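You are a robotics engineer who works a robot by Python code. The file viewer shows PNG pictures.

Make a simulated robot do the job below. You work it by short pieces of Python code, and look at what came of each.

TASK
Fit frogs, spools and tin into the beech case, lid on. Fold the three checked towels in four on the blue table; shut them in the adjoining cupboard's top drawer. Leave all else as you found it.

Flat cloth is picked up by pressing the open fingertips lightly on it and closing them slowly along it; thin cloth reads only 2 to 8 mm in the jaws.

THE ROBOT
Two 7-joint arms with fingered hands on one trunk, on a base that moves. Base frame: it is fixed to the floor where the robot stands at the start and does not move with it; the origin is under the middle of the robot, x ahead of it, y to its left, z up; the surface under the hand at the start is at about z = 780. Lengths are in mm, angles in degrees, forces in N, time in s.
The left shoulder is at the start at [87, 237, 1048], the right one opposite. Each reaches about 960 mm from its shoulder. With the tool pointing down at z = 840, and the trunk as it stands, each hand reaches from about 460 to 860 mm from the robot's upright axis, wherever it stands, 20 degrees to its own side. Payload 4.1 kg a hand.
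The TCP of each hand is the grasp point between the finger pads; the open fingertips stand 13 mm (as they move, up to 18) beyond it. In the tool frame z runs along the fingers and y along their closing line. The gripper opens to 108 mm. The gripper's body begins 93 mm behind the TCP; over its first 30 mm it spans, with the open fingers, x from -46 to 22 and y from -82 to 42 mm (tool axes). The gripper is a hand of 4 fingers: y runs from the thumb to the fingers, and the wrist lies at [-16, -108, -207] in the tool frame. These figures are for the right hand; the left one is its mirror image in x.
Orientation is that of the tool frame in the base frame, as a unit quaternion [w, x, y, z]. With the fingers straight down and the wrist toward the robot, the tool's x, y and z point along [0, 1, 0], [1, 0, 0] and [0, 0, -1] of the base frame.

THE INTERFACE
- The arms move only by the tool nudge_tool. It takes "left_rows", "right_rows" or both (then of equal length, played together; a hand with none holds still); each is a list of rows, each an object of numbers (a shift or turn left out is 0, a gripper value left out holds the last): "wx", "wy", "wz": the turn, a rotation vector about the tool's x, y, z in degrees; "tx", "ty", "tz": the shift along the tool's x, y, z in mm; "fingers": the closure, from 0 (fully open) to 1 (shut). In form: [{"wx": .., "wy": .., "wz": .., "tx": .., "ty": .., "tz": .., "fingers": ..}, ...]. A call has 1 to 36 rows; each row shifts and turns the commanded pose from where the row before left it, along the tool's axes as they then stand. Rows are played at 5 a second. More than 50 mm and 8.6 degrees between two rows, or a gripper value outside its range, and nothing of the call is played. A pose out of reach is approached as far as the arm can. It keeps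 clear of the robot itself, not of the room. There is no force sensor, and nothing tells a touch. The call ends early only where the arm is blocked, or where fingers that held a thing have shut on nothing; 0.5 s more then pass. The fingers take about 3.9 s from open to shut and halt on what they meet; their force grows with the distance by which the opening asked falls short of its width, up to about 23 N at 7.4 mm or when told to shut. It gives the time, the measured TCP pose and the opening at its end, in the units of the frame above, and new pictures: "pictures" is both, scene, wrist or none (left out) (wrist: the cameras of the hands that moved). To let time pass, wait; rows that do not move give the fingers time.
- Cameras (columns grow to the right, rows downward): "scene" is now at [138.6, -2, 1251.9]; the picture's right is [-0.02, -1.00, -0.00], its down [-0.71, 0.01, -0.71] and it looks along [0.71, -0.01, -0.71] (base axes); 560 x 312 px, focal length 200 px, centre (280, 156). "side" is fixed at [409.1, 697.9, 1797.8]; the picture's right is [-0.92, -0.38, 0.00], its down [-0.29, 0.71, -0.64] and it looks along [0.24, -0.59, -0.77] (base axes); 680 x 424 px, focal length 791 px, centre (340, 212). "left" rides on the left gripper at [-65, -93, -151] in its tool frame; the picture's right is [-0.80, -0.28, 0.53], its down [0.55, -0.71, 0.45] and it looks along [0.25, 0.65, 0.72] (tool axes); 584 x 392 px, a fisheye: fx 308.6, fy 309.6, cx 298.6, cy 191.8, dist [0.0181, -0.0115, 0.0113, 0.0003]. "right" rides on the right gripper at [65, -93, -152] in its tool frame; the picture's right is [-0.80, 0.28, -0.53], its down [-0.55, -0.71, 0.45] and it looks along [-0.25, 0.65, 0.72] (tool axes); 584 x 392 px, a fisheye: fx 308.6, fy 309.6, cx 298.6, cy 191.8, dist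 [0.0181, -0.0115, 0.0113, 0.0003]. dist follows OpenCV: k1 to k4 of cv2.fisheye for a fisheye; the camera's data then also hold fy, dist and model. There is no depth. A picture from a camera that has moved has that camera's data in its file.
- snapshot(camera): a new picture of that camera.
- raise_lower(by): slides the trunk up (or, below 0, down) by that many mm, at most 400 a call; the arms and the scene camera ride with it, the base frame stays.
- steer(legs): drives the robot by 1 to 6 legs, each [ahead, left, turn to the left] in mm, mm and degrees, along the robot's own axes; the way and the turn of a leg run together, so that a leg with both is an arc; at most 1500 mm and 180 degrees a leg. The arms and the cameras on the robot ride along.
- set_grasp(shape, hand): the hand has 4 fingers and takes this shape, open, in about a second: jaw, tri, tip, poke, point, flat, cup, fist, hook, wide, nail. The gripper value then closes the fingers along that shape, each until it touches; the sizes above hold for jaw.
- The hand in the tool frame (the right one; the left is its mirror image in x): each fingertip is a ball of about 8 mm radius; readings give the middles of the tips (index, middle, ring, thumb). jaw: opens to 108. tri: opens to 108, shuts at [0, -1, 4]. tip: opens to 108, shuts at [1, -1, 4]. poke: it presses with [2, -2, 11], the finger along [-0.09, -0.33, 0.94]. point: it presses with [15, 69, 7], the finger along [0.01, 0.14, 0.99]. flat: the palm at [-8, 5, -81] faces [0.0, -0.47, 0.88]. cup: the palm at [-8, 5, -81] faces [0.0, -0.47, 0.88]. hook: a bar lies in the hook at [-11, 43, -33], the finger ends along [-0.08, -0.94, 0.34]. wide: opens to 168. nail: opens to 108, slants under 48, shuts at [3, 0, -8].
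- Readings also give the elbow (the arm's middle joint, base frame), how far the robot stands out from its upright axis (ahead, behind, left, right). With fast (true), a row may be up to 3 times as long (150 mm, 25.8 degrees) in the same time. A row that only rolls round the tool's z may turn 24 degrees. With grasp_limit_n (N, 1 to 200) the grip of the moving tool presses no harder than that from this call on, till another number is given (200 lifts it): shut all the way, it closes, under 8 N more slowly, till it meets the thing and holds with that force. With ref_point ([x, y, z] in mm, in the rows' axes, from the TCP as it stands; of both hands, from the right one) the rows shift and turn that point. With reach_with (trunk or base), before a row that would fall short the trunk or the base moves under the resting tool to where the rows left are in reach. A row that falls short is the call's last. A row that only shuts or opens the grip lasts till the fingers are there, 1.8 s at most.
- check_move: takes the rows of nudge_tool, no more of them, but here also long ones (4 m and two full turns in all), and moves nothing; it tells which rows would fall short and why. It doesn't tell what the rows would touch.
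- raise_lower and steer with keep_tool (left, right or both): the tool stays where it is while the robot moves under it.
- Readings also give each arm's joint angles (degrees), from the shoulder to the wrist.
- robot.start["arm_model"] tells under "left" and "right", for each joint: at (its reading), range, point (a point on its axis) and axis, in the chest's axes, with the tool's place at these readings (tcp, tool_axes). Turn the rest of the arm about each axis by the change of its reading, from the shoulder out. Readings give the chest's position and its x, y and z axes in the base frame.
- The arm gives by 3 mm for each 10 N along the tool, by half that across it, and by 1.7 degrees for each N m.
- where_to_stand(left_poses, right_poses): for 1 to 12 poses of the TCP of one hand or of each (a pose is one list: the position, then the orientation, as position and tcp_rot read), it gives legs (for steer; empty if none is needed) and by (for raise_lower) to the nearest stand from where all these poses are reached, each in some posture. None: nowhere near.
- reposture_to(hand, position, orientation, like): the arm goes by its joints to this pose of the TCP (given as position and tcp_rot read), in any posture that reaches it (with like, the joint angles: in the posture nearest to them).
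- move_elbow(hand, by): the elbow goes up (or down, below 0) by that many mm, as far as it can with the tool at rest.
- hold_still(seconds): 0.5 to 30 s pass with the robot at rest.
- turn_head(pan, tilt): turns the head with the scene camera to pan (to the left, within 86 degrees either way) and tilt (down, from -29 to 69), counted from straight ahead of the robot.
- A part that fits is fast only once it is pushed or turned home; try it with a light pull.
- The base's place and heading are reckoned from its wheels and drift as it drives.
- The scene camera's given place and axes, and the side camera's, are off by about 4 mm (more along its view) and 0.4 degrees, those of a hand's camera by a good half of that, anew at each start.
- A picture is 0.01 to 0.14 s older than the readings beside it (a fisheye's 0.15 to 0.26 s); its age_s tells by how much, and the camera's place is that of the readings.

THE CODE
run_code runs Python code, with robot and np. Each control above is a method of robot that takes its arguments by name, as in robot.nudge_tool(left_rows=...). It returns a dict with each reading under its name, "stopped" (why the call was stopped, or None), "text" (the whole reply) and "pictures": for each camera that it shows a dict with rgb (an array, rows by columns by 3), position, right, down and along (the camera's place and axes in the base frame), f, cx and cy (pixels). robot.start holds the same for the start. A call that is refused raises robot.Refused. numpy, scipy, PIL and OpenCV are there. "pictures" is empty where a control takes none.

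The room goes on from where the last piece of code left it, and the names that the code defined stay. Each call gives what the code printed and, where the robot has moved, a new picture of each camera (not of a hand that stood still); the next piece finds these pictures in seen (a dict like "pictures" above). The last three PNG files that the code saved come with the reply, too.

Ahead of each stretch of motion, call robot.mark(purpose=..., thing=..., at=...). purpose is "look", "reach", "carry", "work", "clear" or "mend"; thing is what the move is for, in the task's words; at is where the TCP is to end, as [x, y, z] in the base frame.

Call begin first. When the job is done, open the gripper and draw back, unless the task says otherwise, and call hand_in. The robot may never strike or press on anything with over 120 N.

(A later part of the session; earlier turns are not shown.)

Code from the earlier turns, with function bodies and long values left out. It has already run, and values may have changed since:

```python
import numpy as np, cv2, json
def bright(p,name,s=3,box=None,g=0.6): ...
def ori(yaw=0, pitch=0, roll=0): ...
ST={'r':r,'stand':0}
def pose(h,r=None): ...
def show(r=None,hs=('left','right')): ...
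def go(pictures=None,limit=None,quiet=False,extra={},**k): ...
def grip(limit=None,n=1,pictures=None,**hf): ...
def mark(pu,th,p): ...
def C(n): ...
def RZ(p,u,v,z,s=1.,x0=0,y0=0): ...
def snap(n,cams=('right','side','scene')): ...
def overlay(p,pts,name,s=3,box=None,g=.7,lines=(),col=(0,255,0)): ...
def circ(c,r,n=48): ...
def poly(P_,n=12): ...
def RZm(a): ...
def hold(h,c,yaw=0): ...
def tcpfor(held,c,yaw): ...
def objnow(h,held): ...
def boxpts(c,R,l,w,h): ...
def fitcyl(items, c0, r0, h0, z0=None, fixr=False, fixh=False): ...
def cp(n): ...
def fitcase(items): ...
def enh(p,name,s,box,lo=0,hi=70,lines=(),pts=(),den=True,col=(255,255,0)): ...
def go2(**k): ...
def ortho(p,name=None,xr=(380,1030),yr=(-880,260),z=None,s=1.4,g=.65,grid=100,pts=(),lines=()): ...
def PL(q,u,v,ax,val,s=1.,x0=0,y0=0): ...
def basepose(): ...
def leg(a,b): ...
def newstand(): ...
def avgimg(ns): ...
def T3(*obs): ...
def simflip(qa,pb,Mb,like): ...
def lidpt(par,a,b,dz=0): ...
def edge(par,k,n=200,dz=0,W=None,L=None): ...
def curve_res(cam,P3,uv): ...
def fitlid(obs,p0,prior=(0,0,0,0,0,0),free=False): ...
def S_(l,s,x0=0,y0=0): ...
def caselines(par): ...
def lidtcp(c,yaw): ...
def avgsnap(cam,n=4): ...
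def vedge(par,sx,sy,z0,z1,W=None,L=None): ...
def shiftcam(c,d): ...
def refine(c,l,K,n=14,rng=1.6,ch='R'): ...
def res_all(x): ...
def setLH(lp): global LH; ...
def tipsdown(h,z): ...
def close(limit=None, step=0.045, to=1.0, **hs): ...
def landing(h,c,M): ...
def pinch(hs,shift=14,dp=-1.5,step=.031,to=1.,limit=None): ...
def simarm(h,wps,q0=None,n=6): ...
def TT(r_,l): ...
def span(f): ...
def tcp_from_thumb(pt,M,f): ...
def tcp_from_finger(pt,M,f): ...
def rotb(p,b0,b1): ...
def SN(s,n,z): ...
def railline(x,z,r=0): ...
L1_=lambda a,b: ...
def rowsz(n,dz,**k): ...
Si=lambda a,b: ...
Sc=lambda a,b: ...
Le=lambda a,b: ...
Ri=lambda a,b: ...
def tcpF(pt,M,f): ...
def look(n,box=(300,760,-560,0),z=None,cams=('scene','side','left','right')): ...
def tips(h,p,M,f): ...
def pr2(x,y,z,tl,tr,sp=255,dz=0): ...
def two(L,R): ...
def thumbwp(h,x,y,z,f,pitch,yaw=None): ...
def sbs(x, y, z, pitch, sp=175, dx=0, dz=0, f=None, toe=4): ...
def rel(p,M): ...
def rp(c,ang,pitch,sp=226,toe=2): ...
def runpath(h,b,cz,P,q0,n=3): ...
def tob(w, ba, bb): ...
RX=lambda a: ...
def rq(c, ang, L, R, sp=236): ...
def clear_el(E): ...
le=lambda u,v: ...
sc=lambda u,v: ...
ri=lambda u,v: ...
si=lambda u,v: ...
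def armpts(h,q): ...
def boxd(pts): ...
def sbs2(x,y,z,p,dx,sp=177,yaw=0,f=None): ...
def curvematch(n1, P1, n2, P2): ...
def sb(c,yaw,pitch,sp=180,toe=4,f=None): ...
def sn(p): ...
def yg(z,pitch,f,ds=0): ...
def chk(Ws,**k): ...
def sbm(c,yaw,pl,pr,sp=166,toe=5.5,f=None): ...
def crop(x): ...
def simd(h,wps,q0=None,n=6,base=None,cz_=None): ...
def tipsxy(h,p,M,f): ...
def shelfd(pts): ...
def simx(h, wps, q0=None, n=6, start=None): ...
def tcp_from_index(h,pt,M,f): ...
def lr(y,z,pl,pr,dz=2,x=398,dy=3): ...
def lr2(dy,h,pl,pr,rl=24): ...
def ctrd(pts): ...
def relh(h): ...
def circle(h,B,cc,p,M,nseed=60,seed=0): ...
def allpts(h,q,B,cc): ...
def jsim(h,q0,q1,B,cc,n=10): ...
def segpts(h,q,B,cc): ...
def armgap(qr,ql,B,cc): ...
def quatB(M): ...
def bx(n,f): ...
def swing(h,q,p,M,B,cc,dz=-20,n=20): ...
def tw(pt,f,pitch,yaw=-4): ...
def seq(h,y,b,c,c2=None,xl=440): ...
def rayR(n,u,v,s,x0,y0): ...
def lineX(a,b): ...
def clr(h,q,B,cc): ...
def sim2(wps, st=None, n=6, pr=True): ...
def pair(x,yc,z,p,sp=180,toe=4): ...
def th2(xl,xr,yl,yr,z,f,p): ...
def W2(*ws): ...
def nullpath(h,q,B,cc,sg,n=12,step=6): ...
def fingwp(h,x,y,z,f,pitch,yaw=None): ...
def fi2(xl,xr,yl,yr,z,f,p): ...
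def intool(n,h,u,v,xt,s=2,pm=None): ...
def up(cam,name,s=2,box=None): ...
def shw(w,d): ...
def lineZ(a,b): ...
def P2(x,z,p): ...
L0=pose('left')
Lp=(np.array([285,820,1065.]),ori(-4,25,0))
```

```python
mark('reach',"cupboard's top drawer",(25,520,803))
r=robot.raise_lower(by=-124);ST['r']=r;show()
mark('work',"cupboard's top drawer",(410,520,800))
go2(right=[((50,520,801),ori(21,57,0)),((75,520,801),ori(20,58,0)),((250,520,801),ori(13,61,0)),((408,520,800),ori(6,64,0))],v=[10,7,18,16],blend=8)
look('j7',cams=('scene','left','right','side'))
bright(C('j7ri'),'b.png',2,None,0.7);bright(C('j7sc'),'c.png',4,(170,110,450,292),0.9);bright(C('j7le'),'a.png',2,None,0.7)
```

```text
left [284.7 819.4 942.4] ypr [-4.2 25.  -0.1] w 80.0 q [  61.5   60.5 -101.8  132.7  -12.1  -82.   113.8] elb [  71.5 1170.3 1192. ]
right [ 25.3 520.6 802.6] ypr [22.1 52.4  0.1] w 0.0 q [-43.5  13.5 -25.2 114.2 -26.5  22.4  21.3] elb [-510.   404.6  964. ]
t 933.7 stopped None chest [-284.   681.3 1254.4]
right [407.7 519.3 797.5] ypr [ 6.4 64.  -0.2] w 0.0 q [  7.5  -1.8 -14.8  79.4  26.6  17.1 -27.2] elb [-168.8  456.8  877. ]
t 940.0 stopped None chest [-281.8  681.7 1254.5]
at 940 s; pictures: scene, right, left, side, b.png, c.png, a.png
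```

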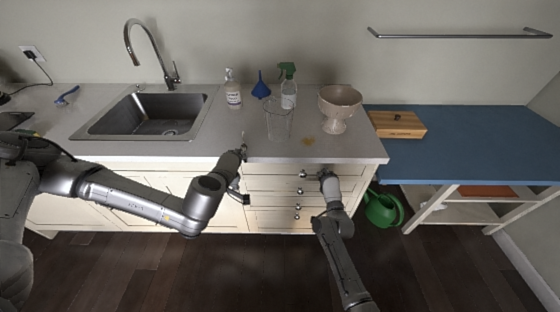

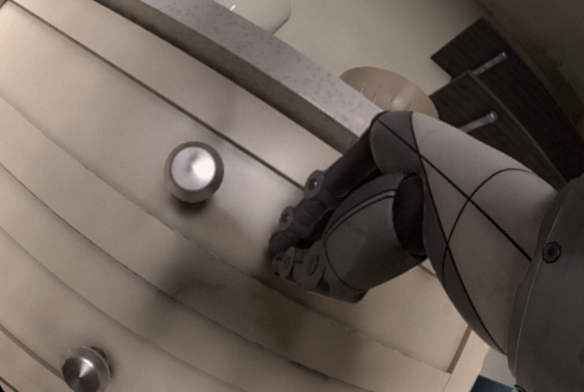

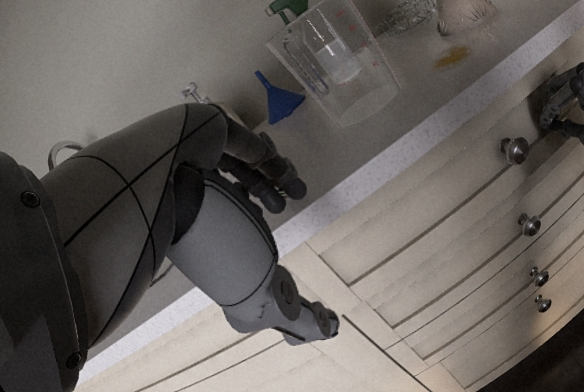

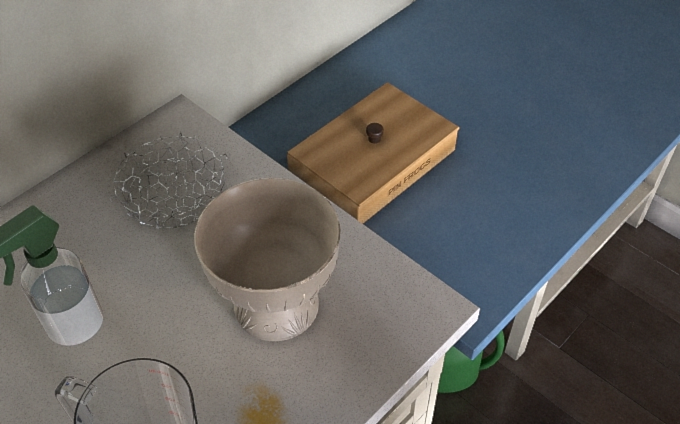

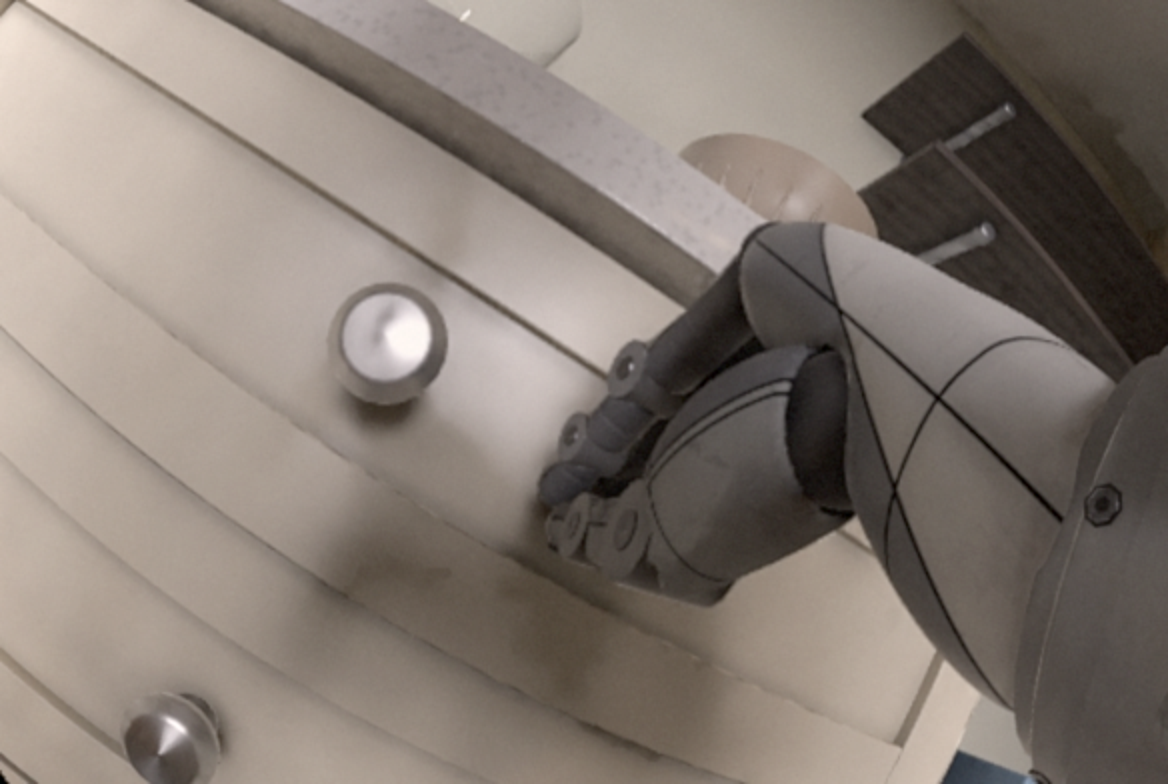

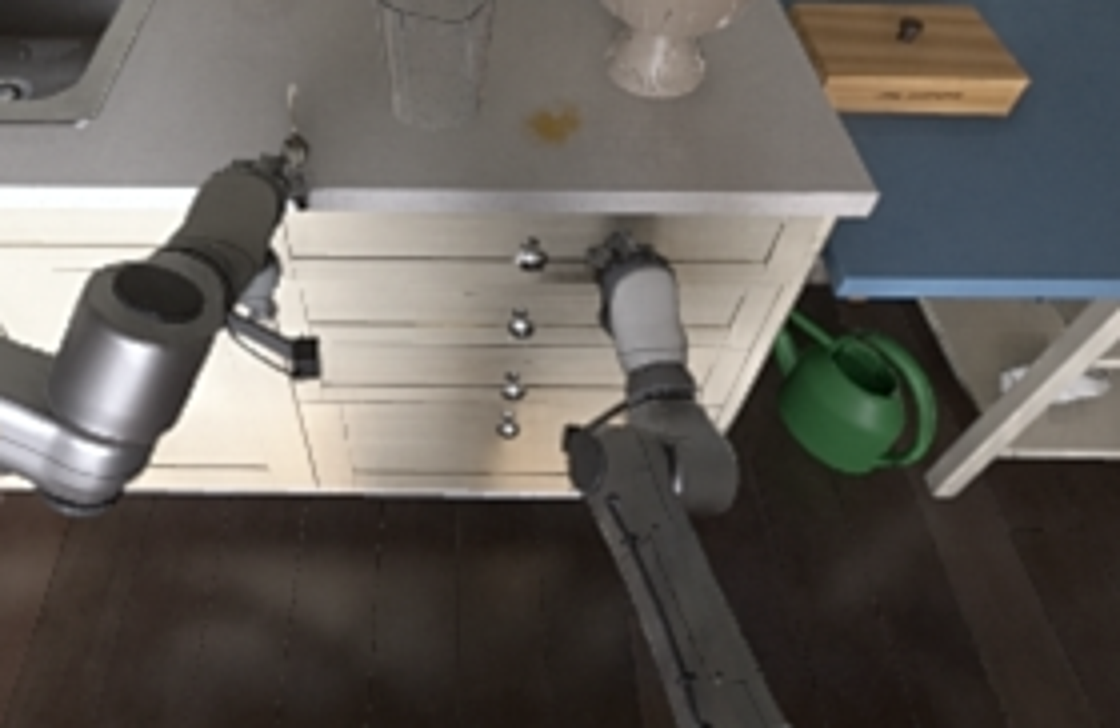

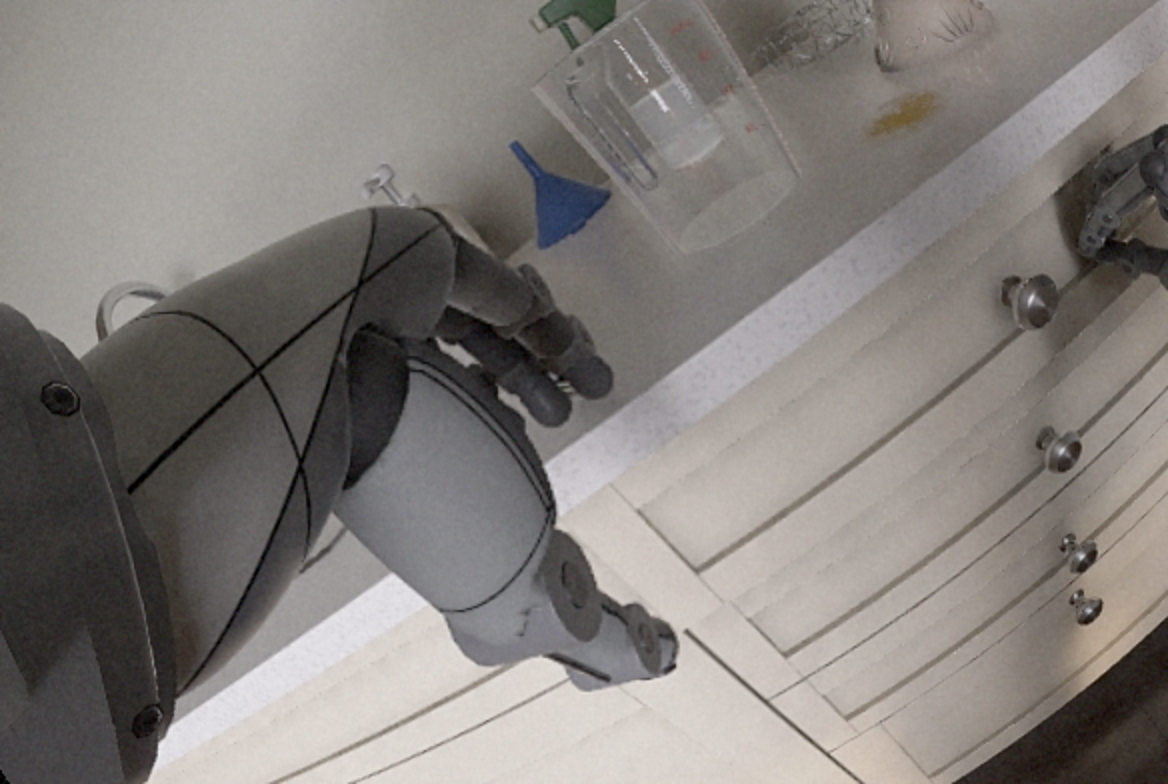

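```python
print('knob1',T3(('j7ri',387,343,2,0,0),('j7le',1037,302,2,0,0)),T3(('j7ri',387,343,2,0,0),('j7sc',530,256,4,170,110)))
print('knob2',T3(('j7ri',170,742,2,0,0),('j7le',1063,451,2,0,0)),T3(('j7ri',170,742,2,0,0),('j7sc',519,324,4,170,110)))
bright(C('j7si'),'a.png',10,(370,320,480,424),1.2)
bright(C('j7le'),'b.png',6,(270,200,470,392),1.3)
bright(C('j7ri'),'c.png',6,(380,280,540,392),1.0)
```

```text
knob1 (array([396. , 592.6, 807.1]), [3.3, 3.3]) (array([401.9, 596.6, 805.8]), [0.3, 0.3])
knob2 (array([408.6, 592.8, 664.2]), [3.1, 3.1]) (array([422.1, 597.1, 652.6]), [0.0, 0.0])
at 940 s; pictures: a.png, b.png, c.png
```

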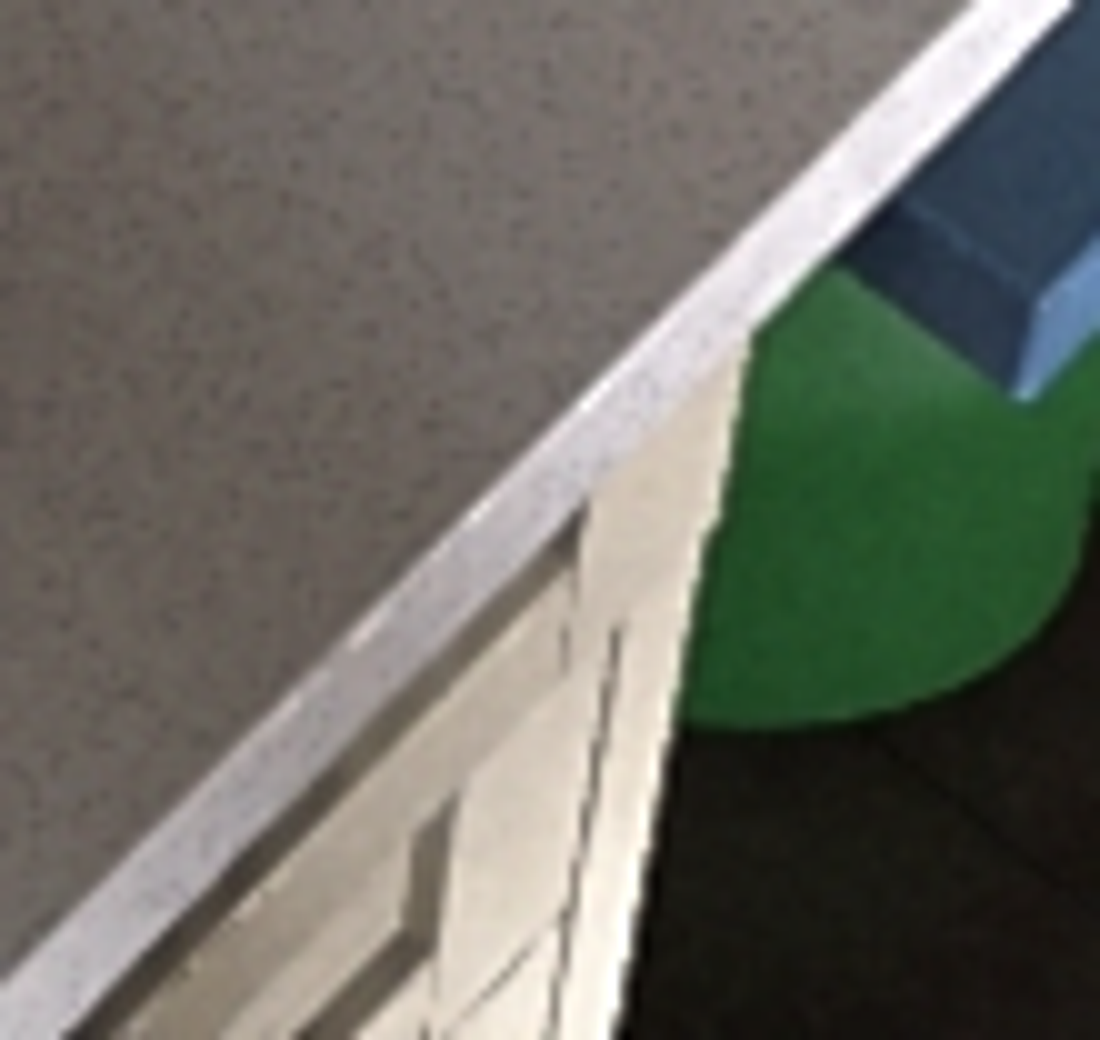

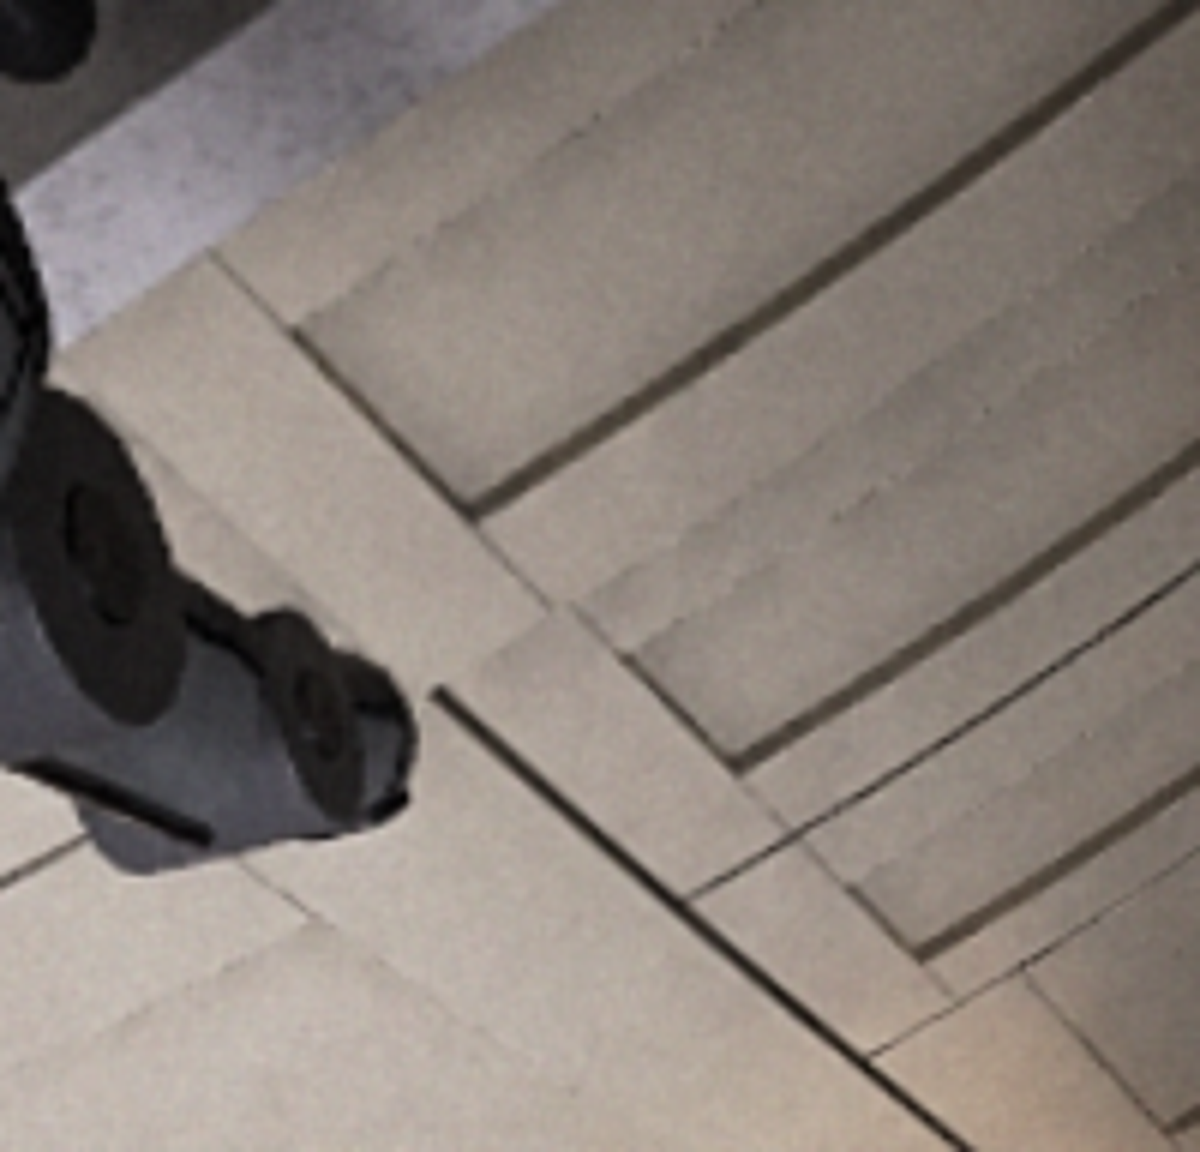

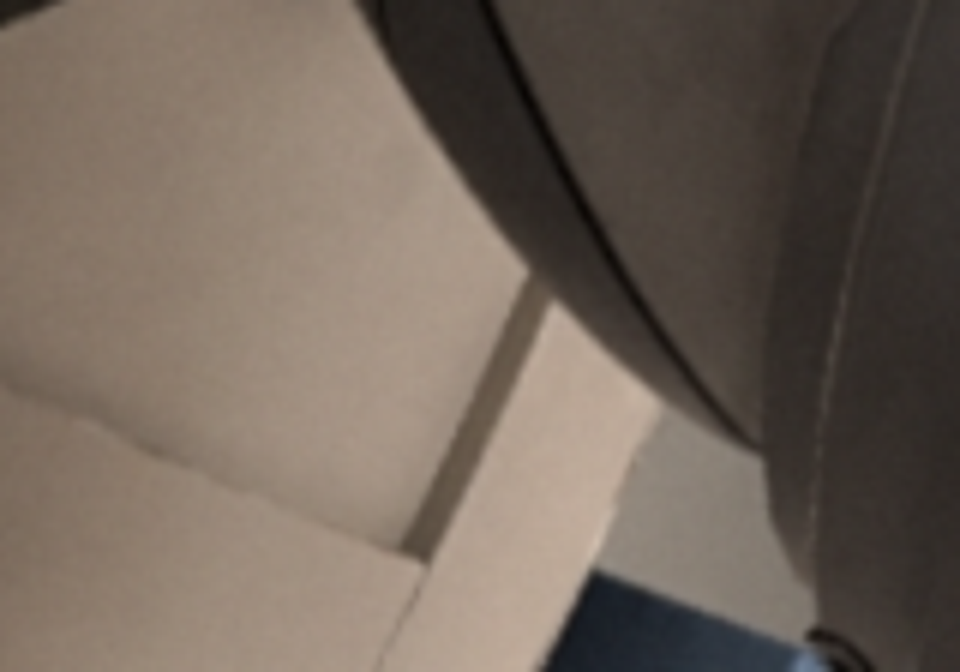

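```python
mark('work',"cupboard's top drawer",(424,520,799))
go2(right=[((424,519.5,799),ori(6,64,0))],v=4,ease=1.5)
look('j8',cams=('scene','left','right','side'))
bright(C('j8le'),'b.png',6,(270,200,470,392),1.3)
bright(C('j8ri'),'c.png',2,None,0.8)
bright(C('j8si'),'a.png',10,(370,320,480,424),1.2)
```

```text
right [422.6 520.1 799.7] ypr [ 5.7 64.  -0.1] w 0.0 q [  9.9  -2.6 -13.7  77.   26.9  17.3 -27.7] elb [-154.4  461.1  881. ]
t 941.5 stopped None chest [-282.7  681.8 1254.5]
at 941 s; pictures: scene, right, side, b.png, c.png, a.png
```

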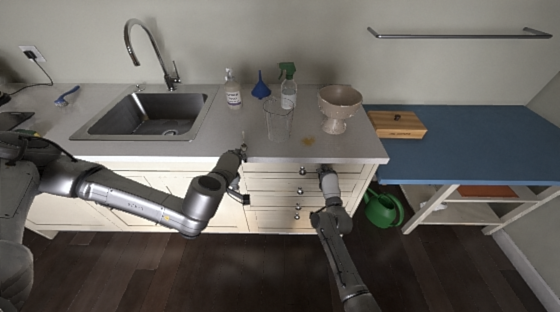

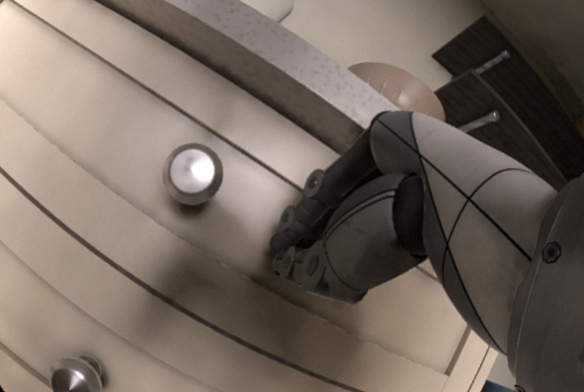

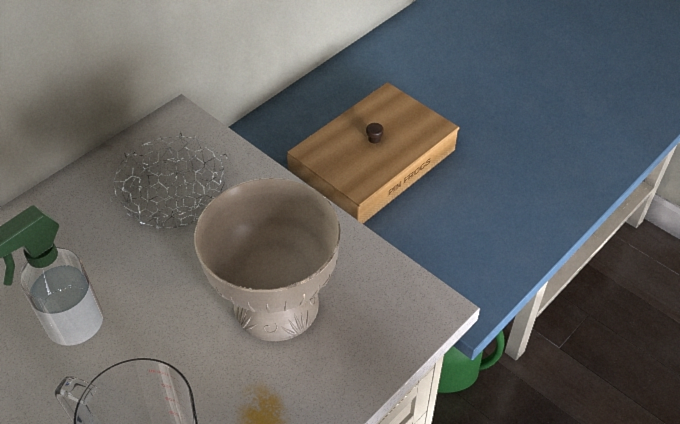

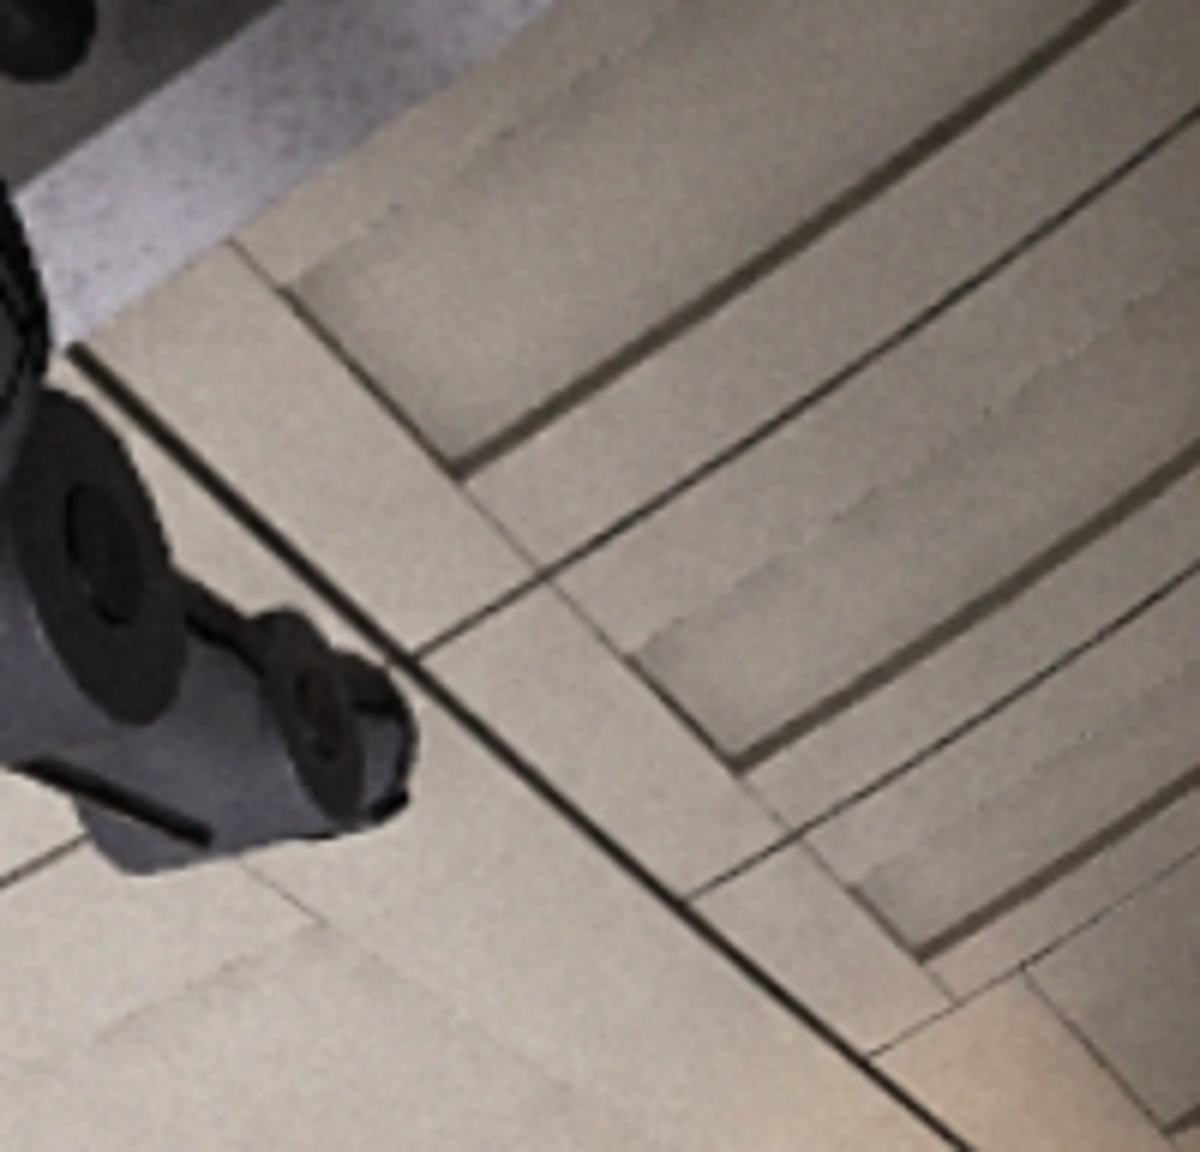

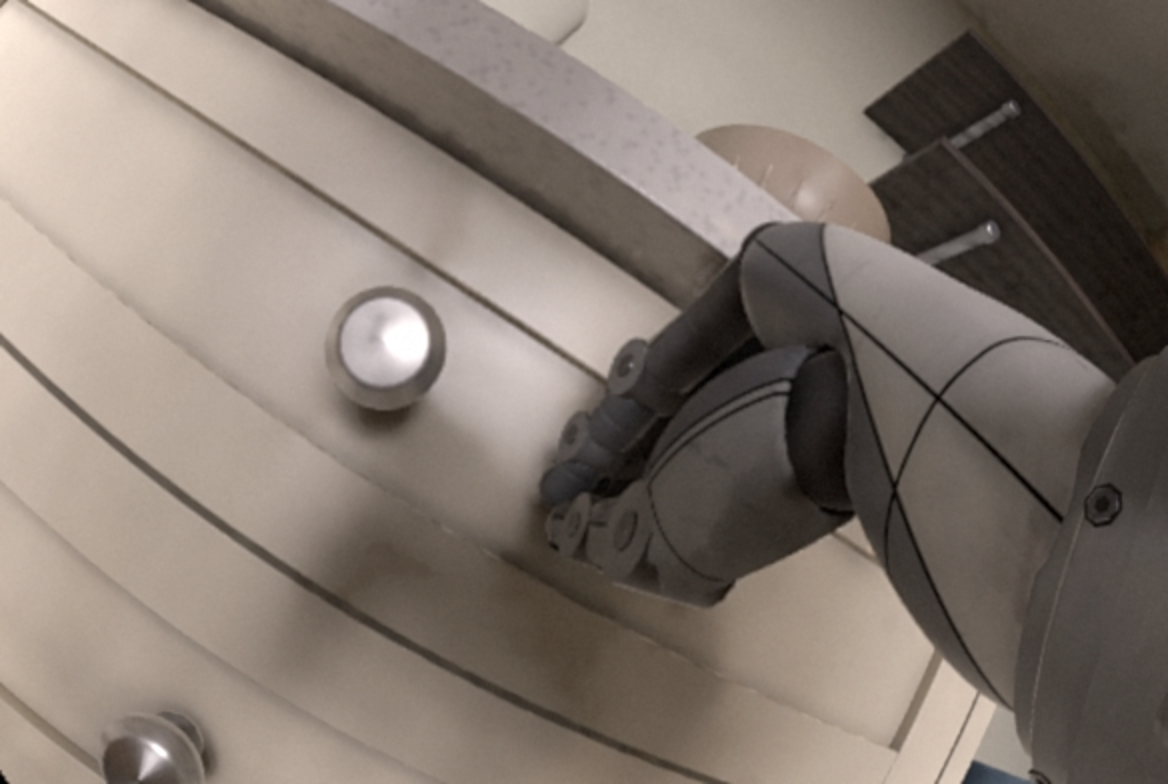

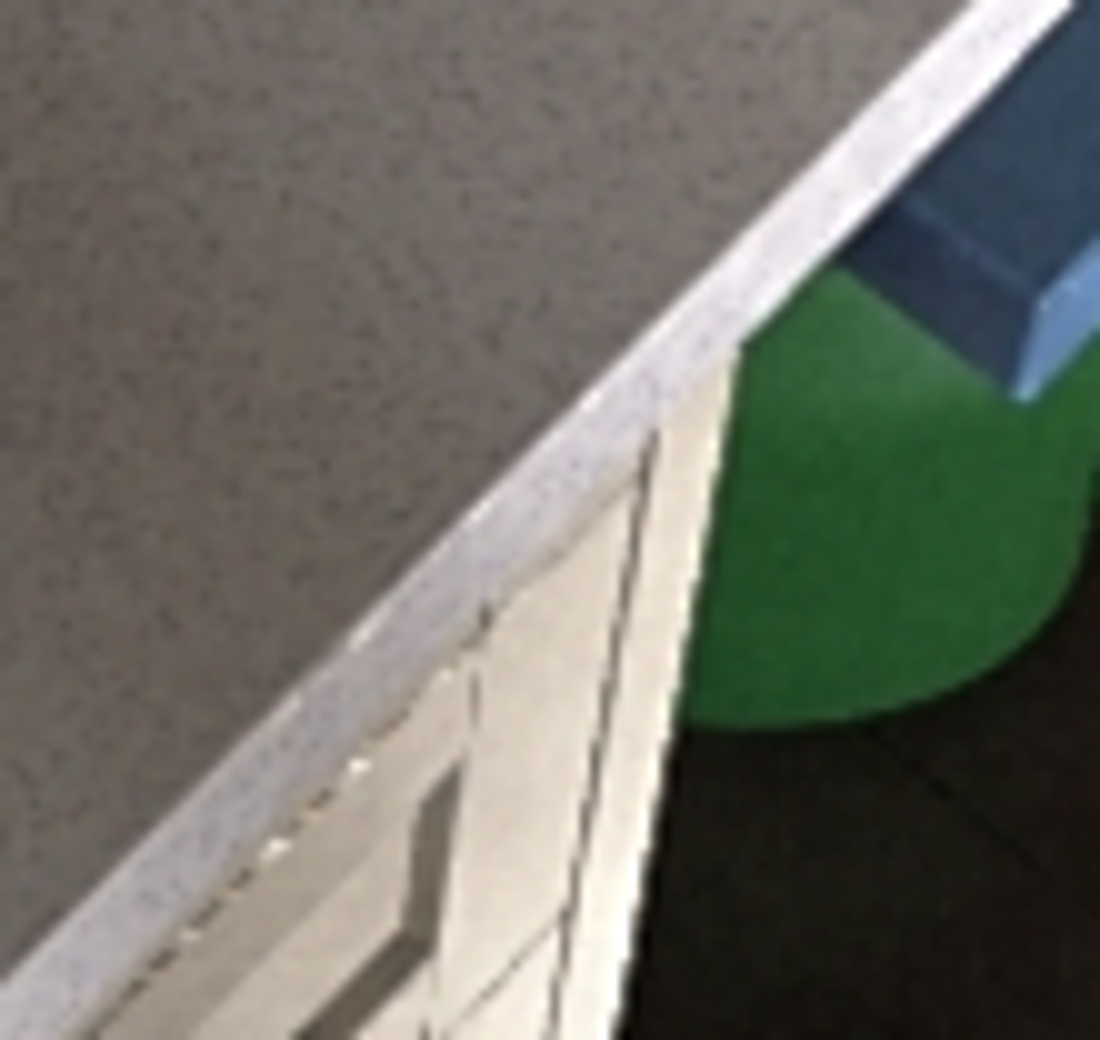

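```python
mark('clear',"cupboard's top drawer",(230,505,825))
L0=pose('left')
go2(right=[((370,517,802),ori(6,63,0),.9),((230,505,825),ori(8,55,0),0)],left=[(L0[0]+np.array([-10,2,-8]),None,.22),((245,828,912),ori(-4,25,0),0)],v=[20,26],df=.07,blend=25)
look('j9')
bright(C('j9sc'),'a.png',2,None,0.8);bright(C('j9si'),'b.png',2,None,0.8);bright(C('j9ri'),'c.png',2,None,0.9)
```

```text
right [231.8 504.5 825.5] ypr [ 7.8 54.7 -0.1] w 103.4 q [-20.2  -3.  -17.1 115.2  23.7  -5.2 -31. ] elb [-350.5  477.8  883. ]
left [246.  827.7 911.3] ypr [-4.3 24.9 -0.1] w 104.0 q [  55.4   59.8 -104.1  133.9  -19.7  -85.3  114.8] elb [  55.2 1177.1 1161. ]
t 946.1 stopped None chest [-283.   681.8 1254.8]
at 946 s; pictures: scene, right, left, side, a.png, b.png, c.png
```

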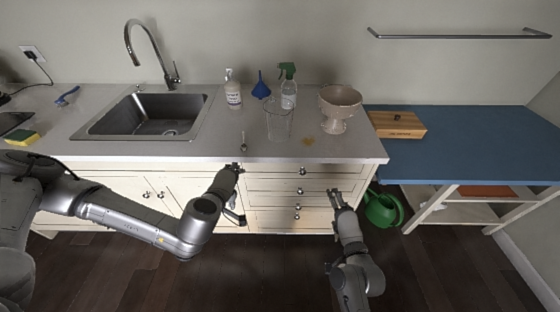

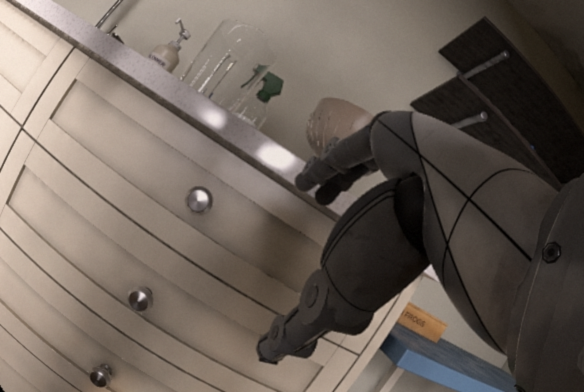

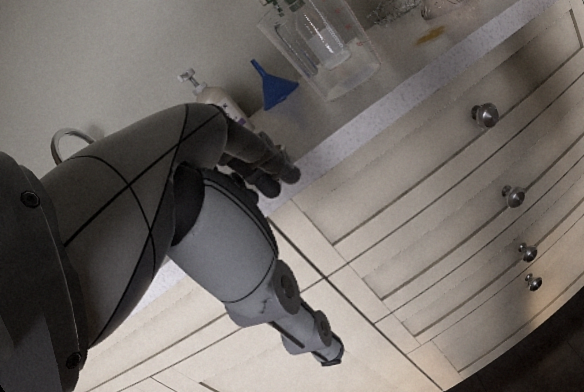

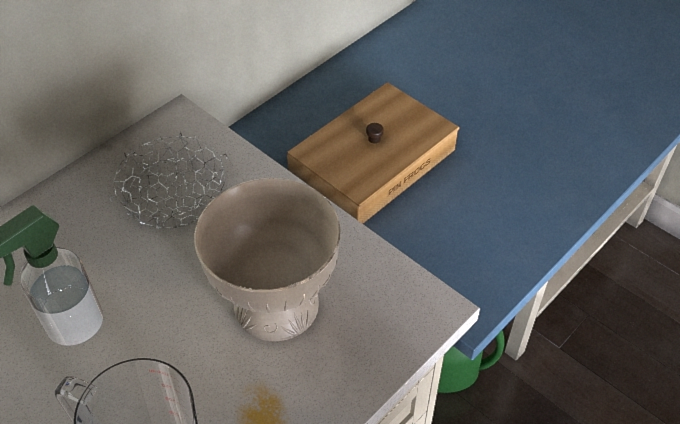

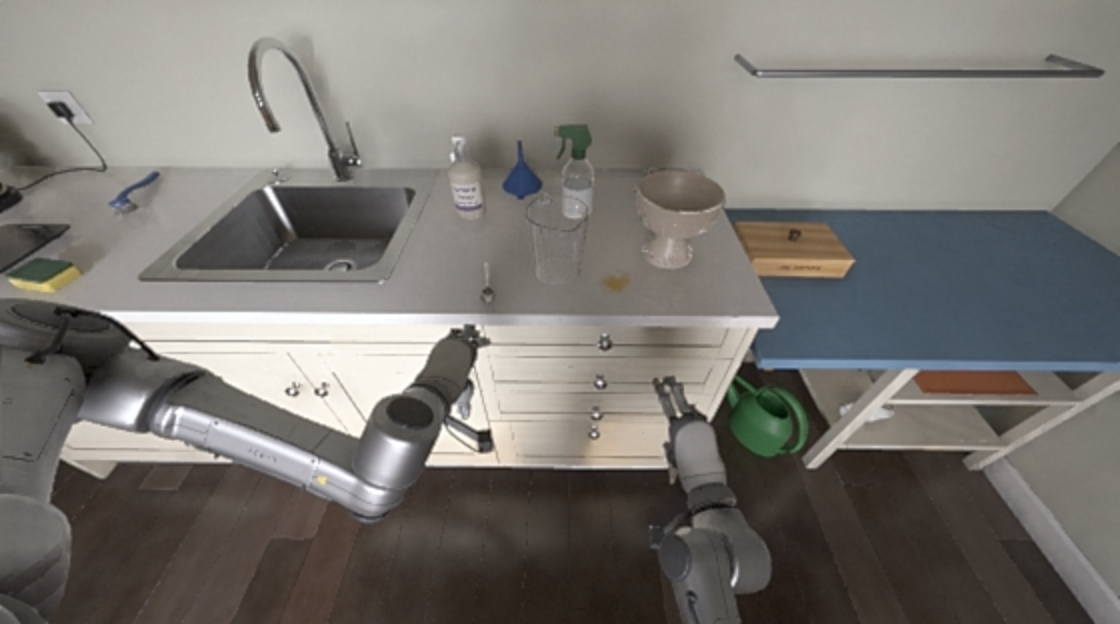

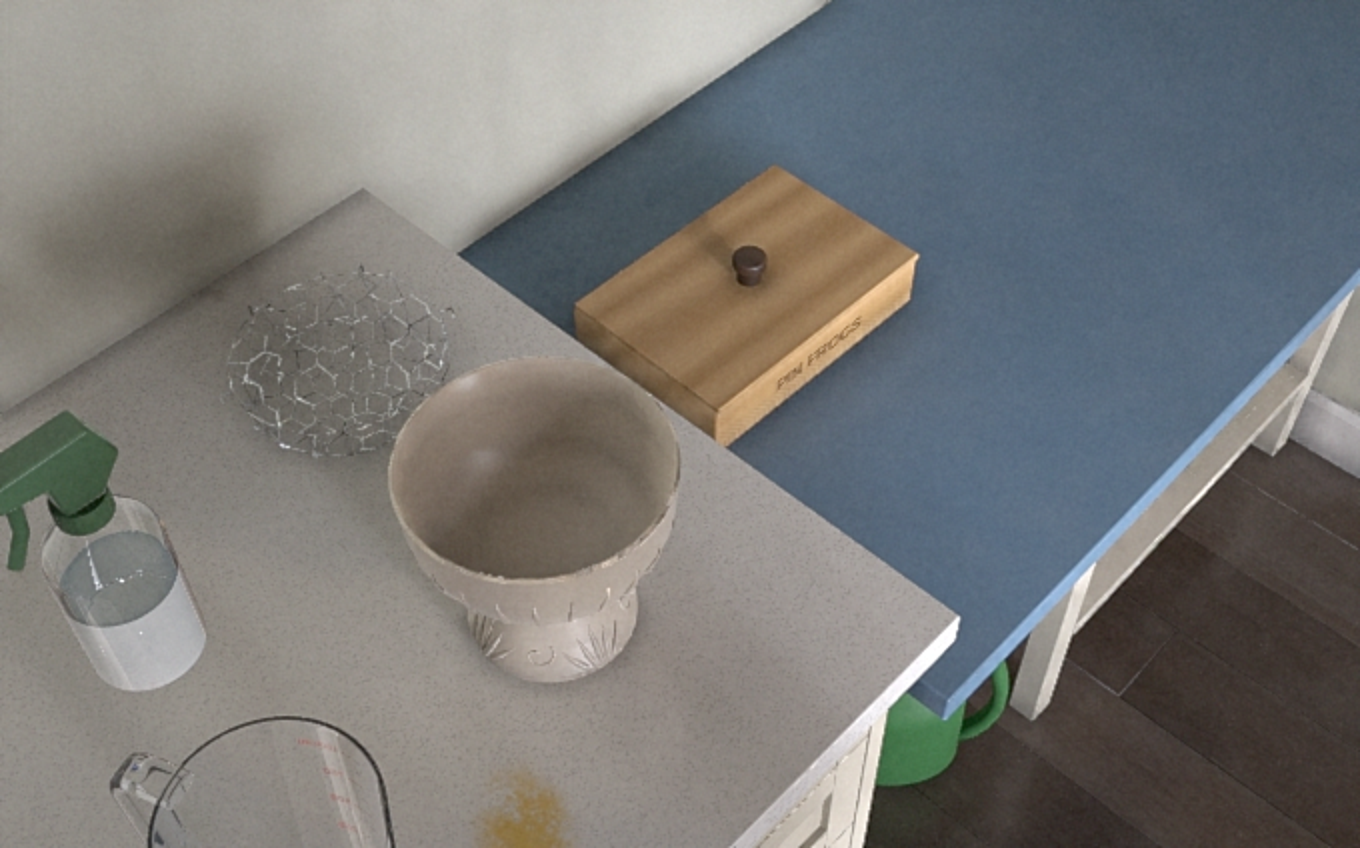

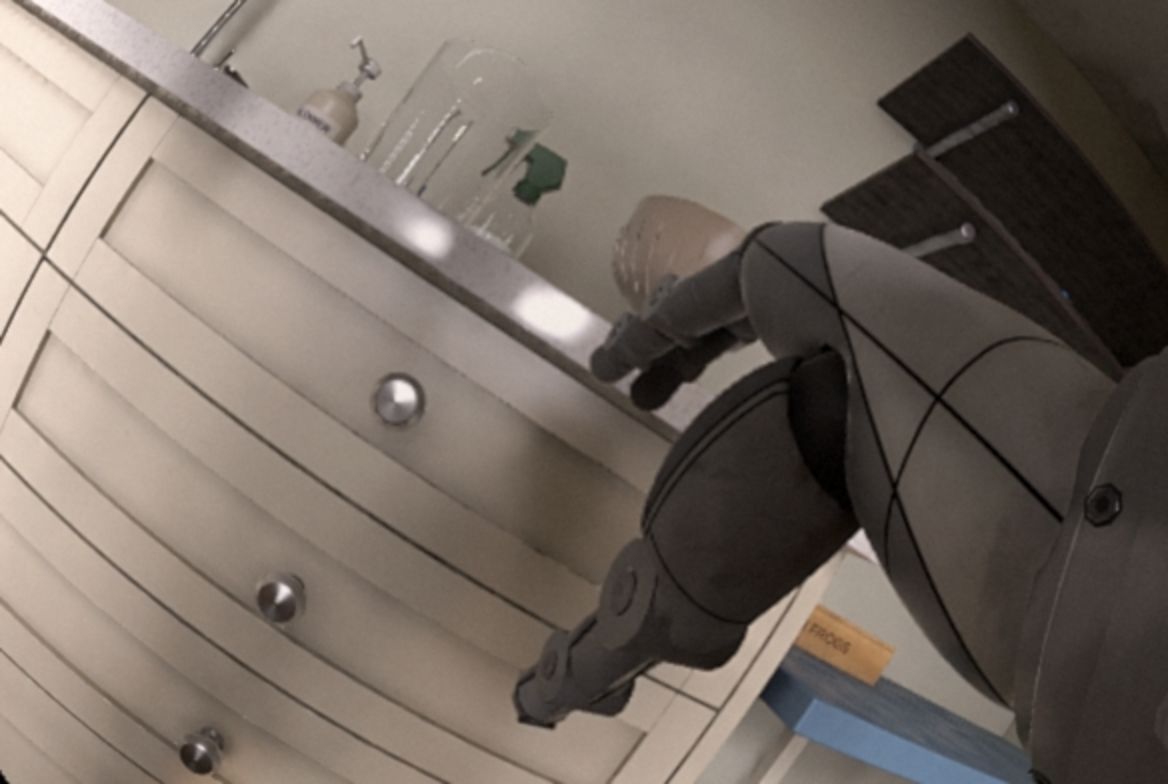

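Request:
hand_in()

```text
Handed in.
```

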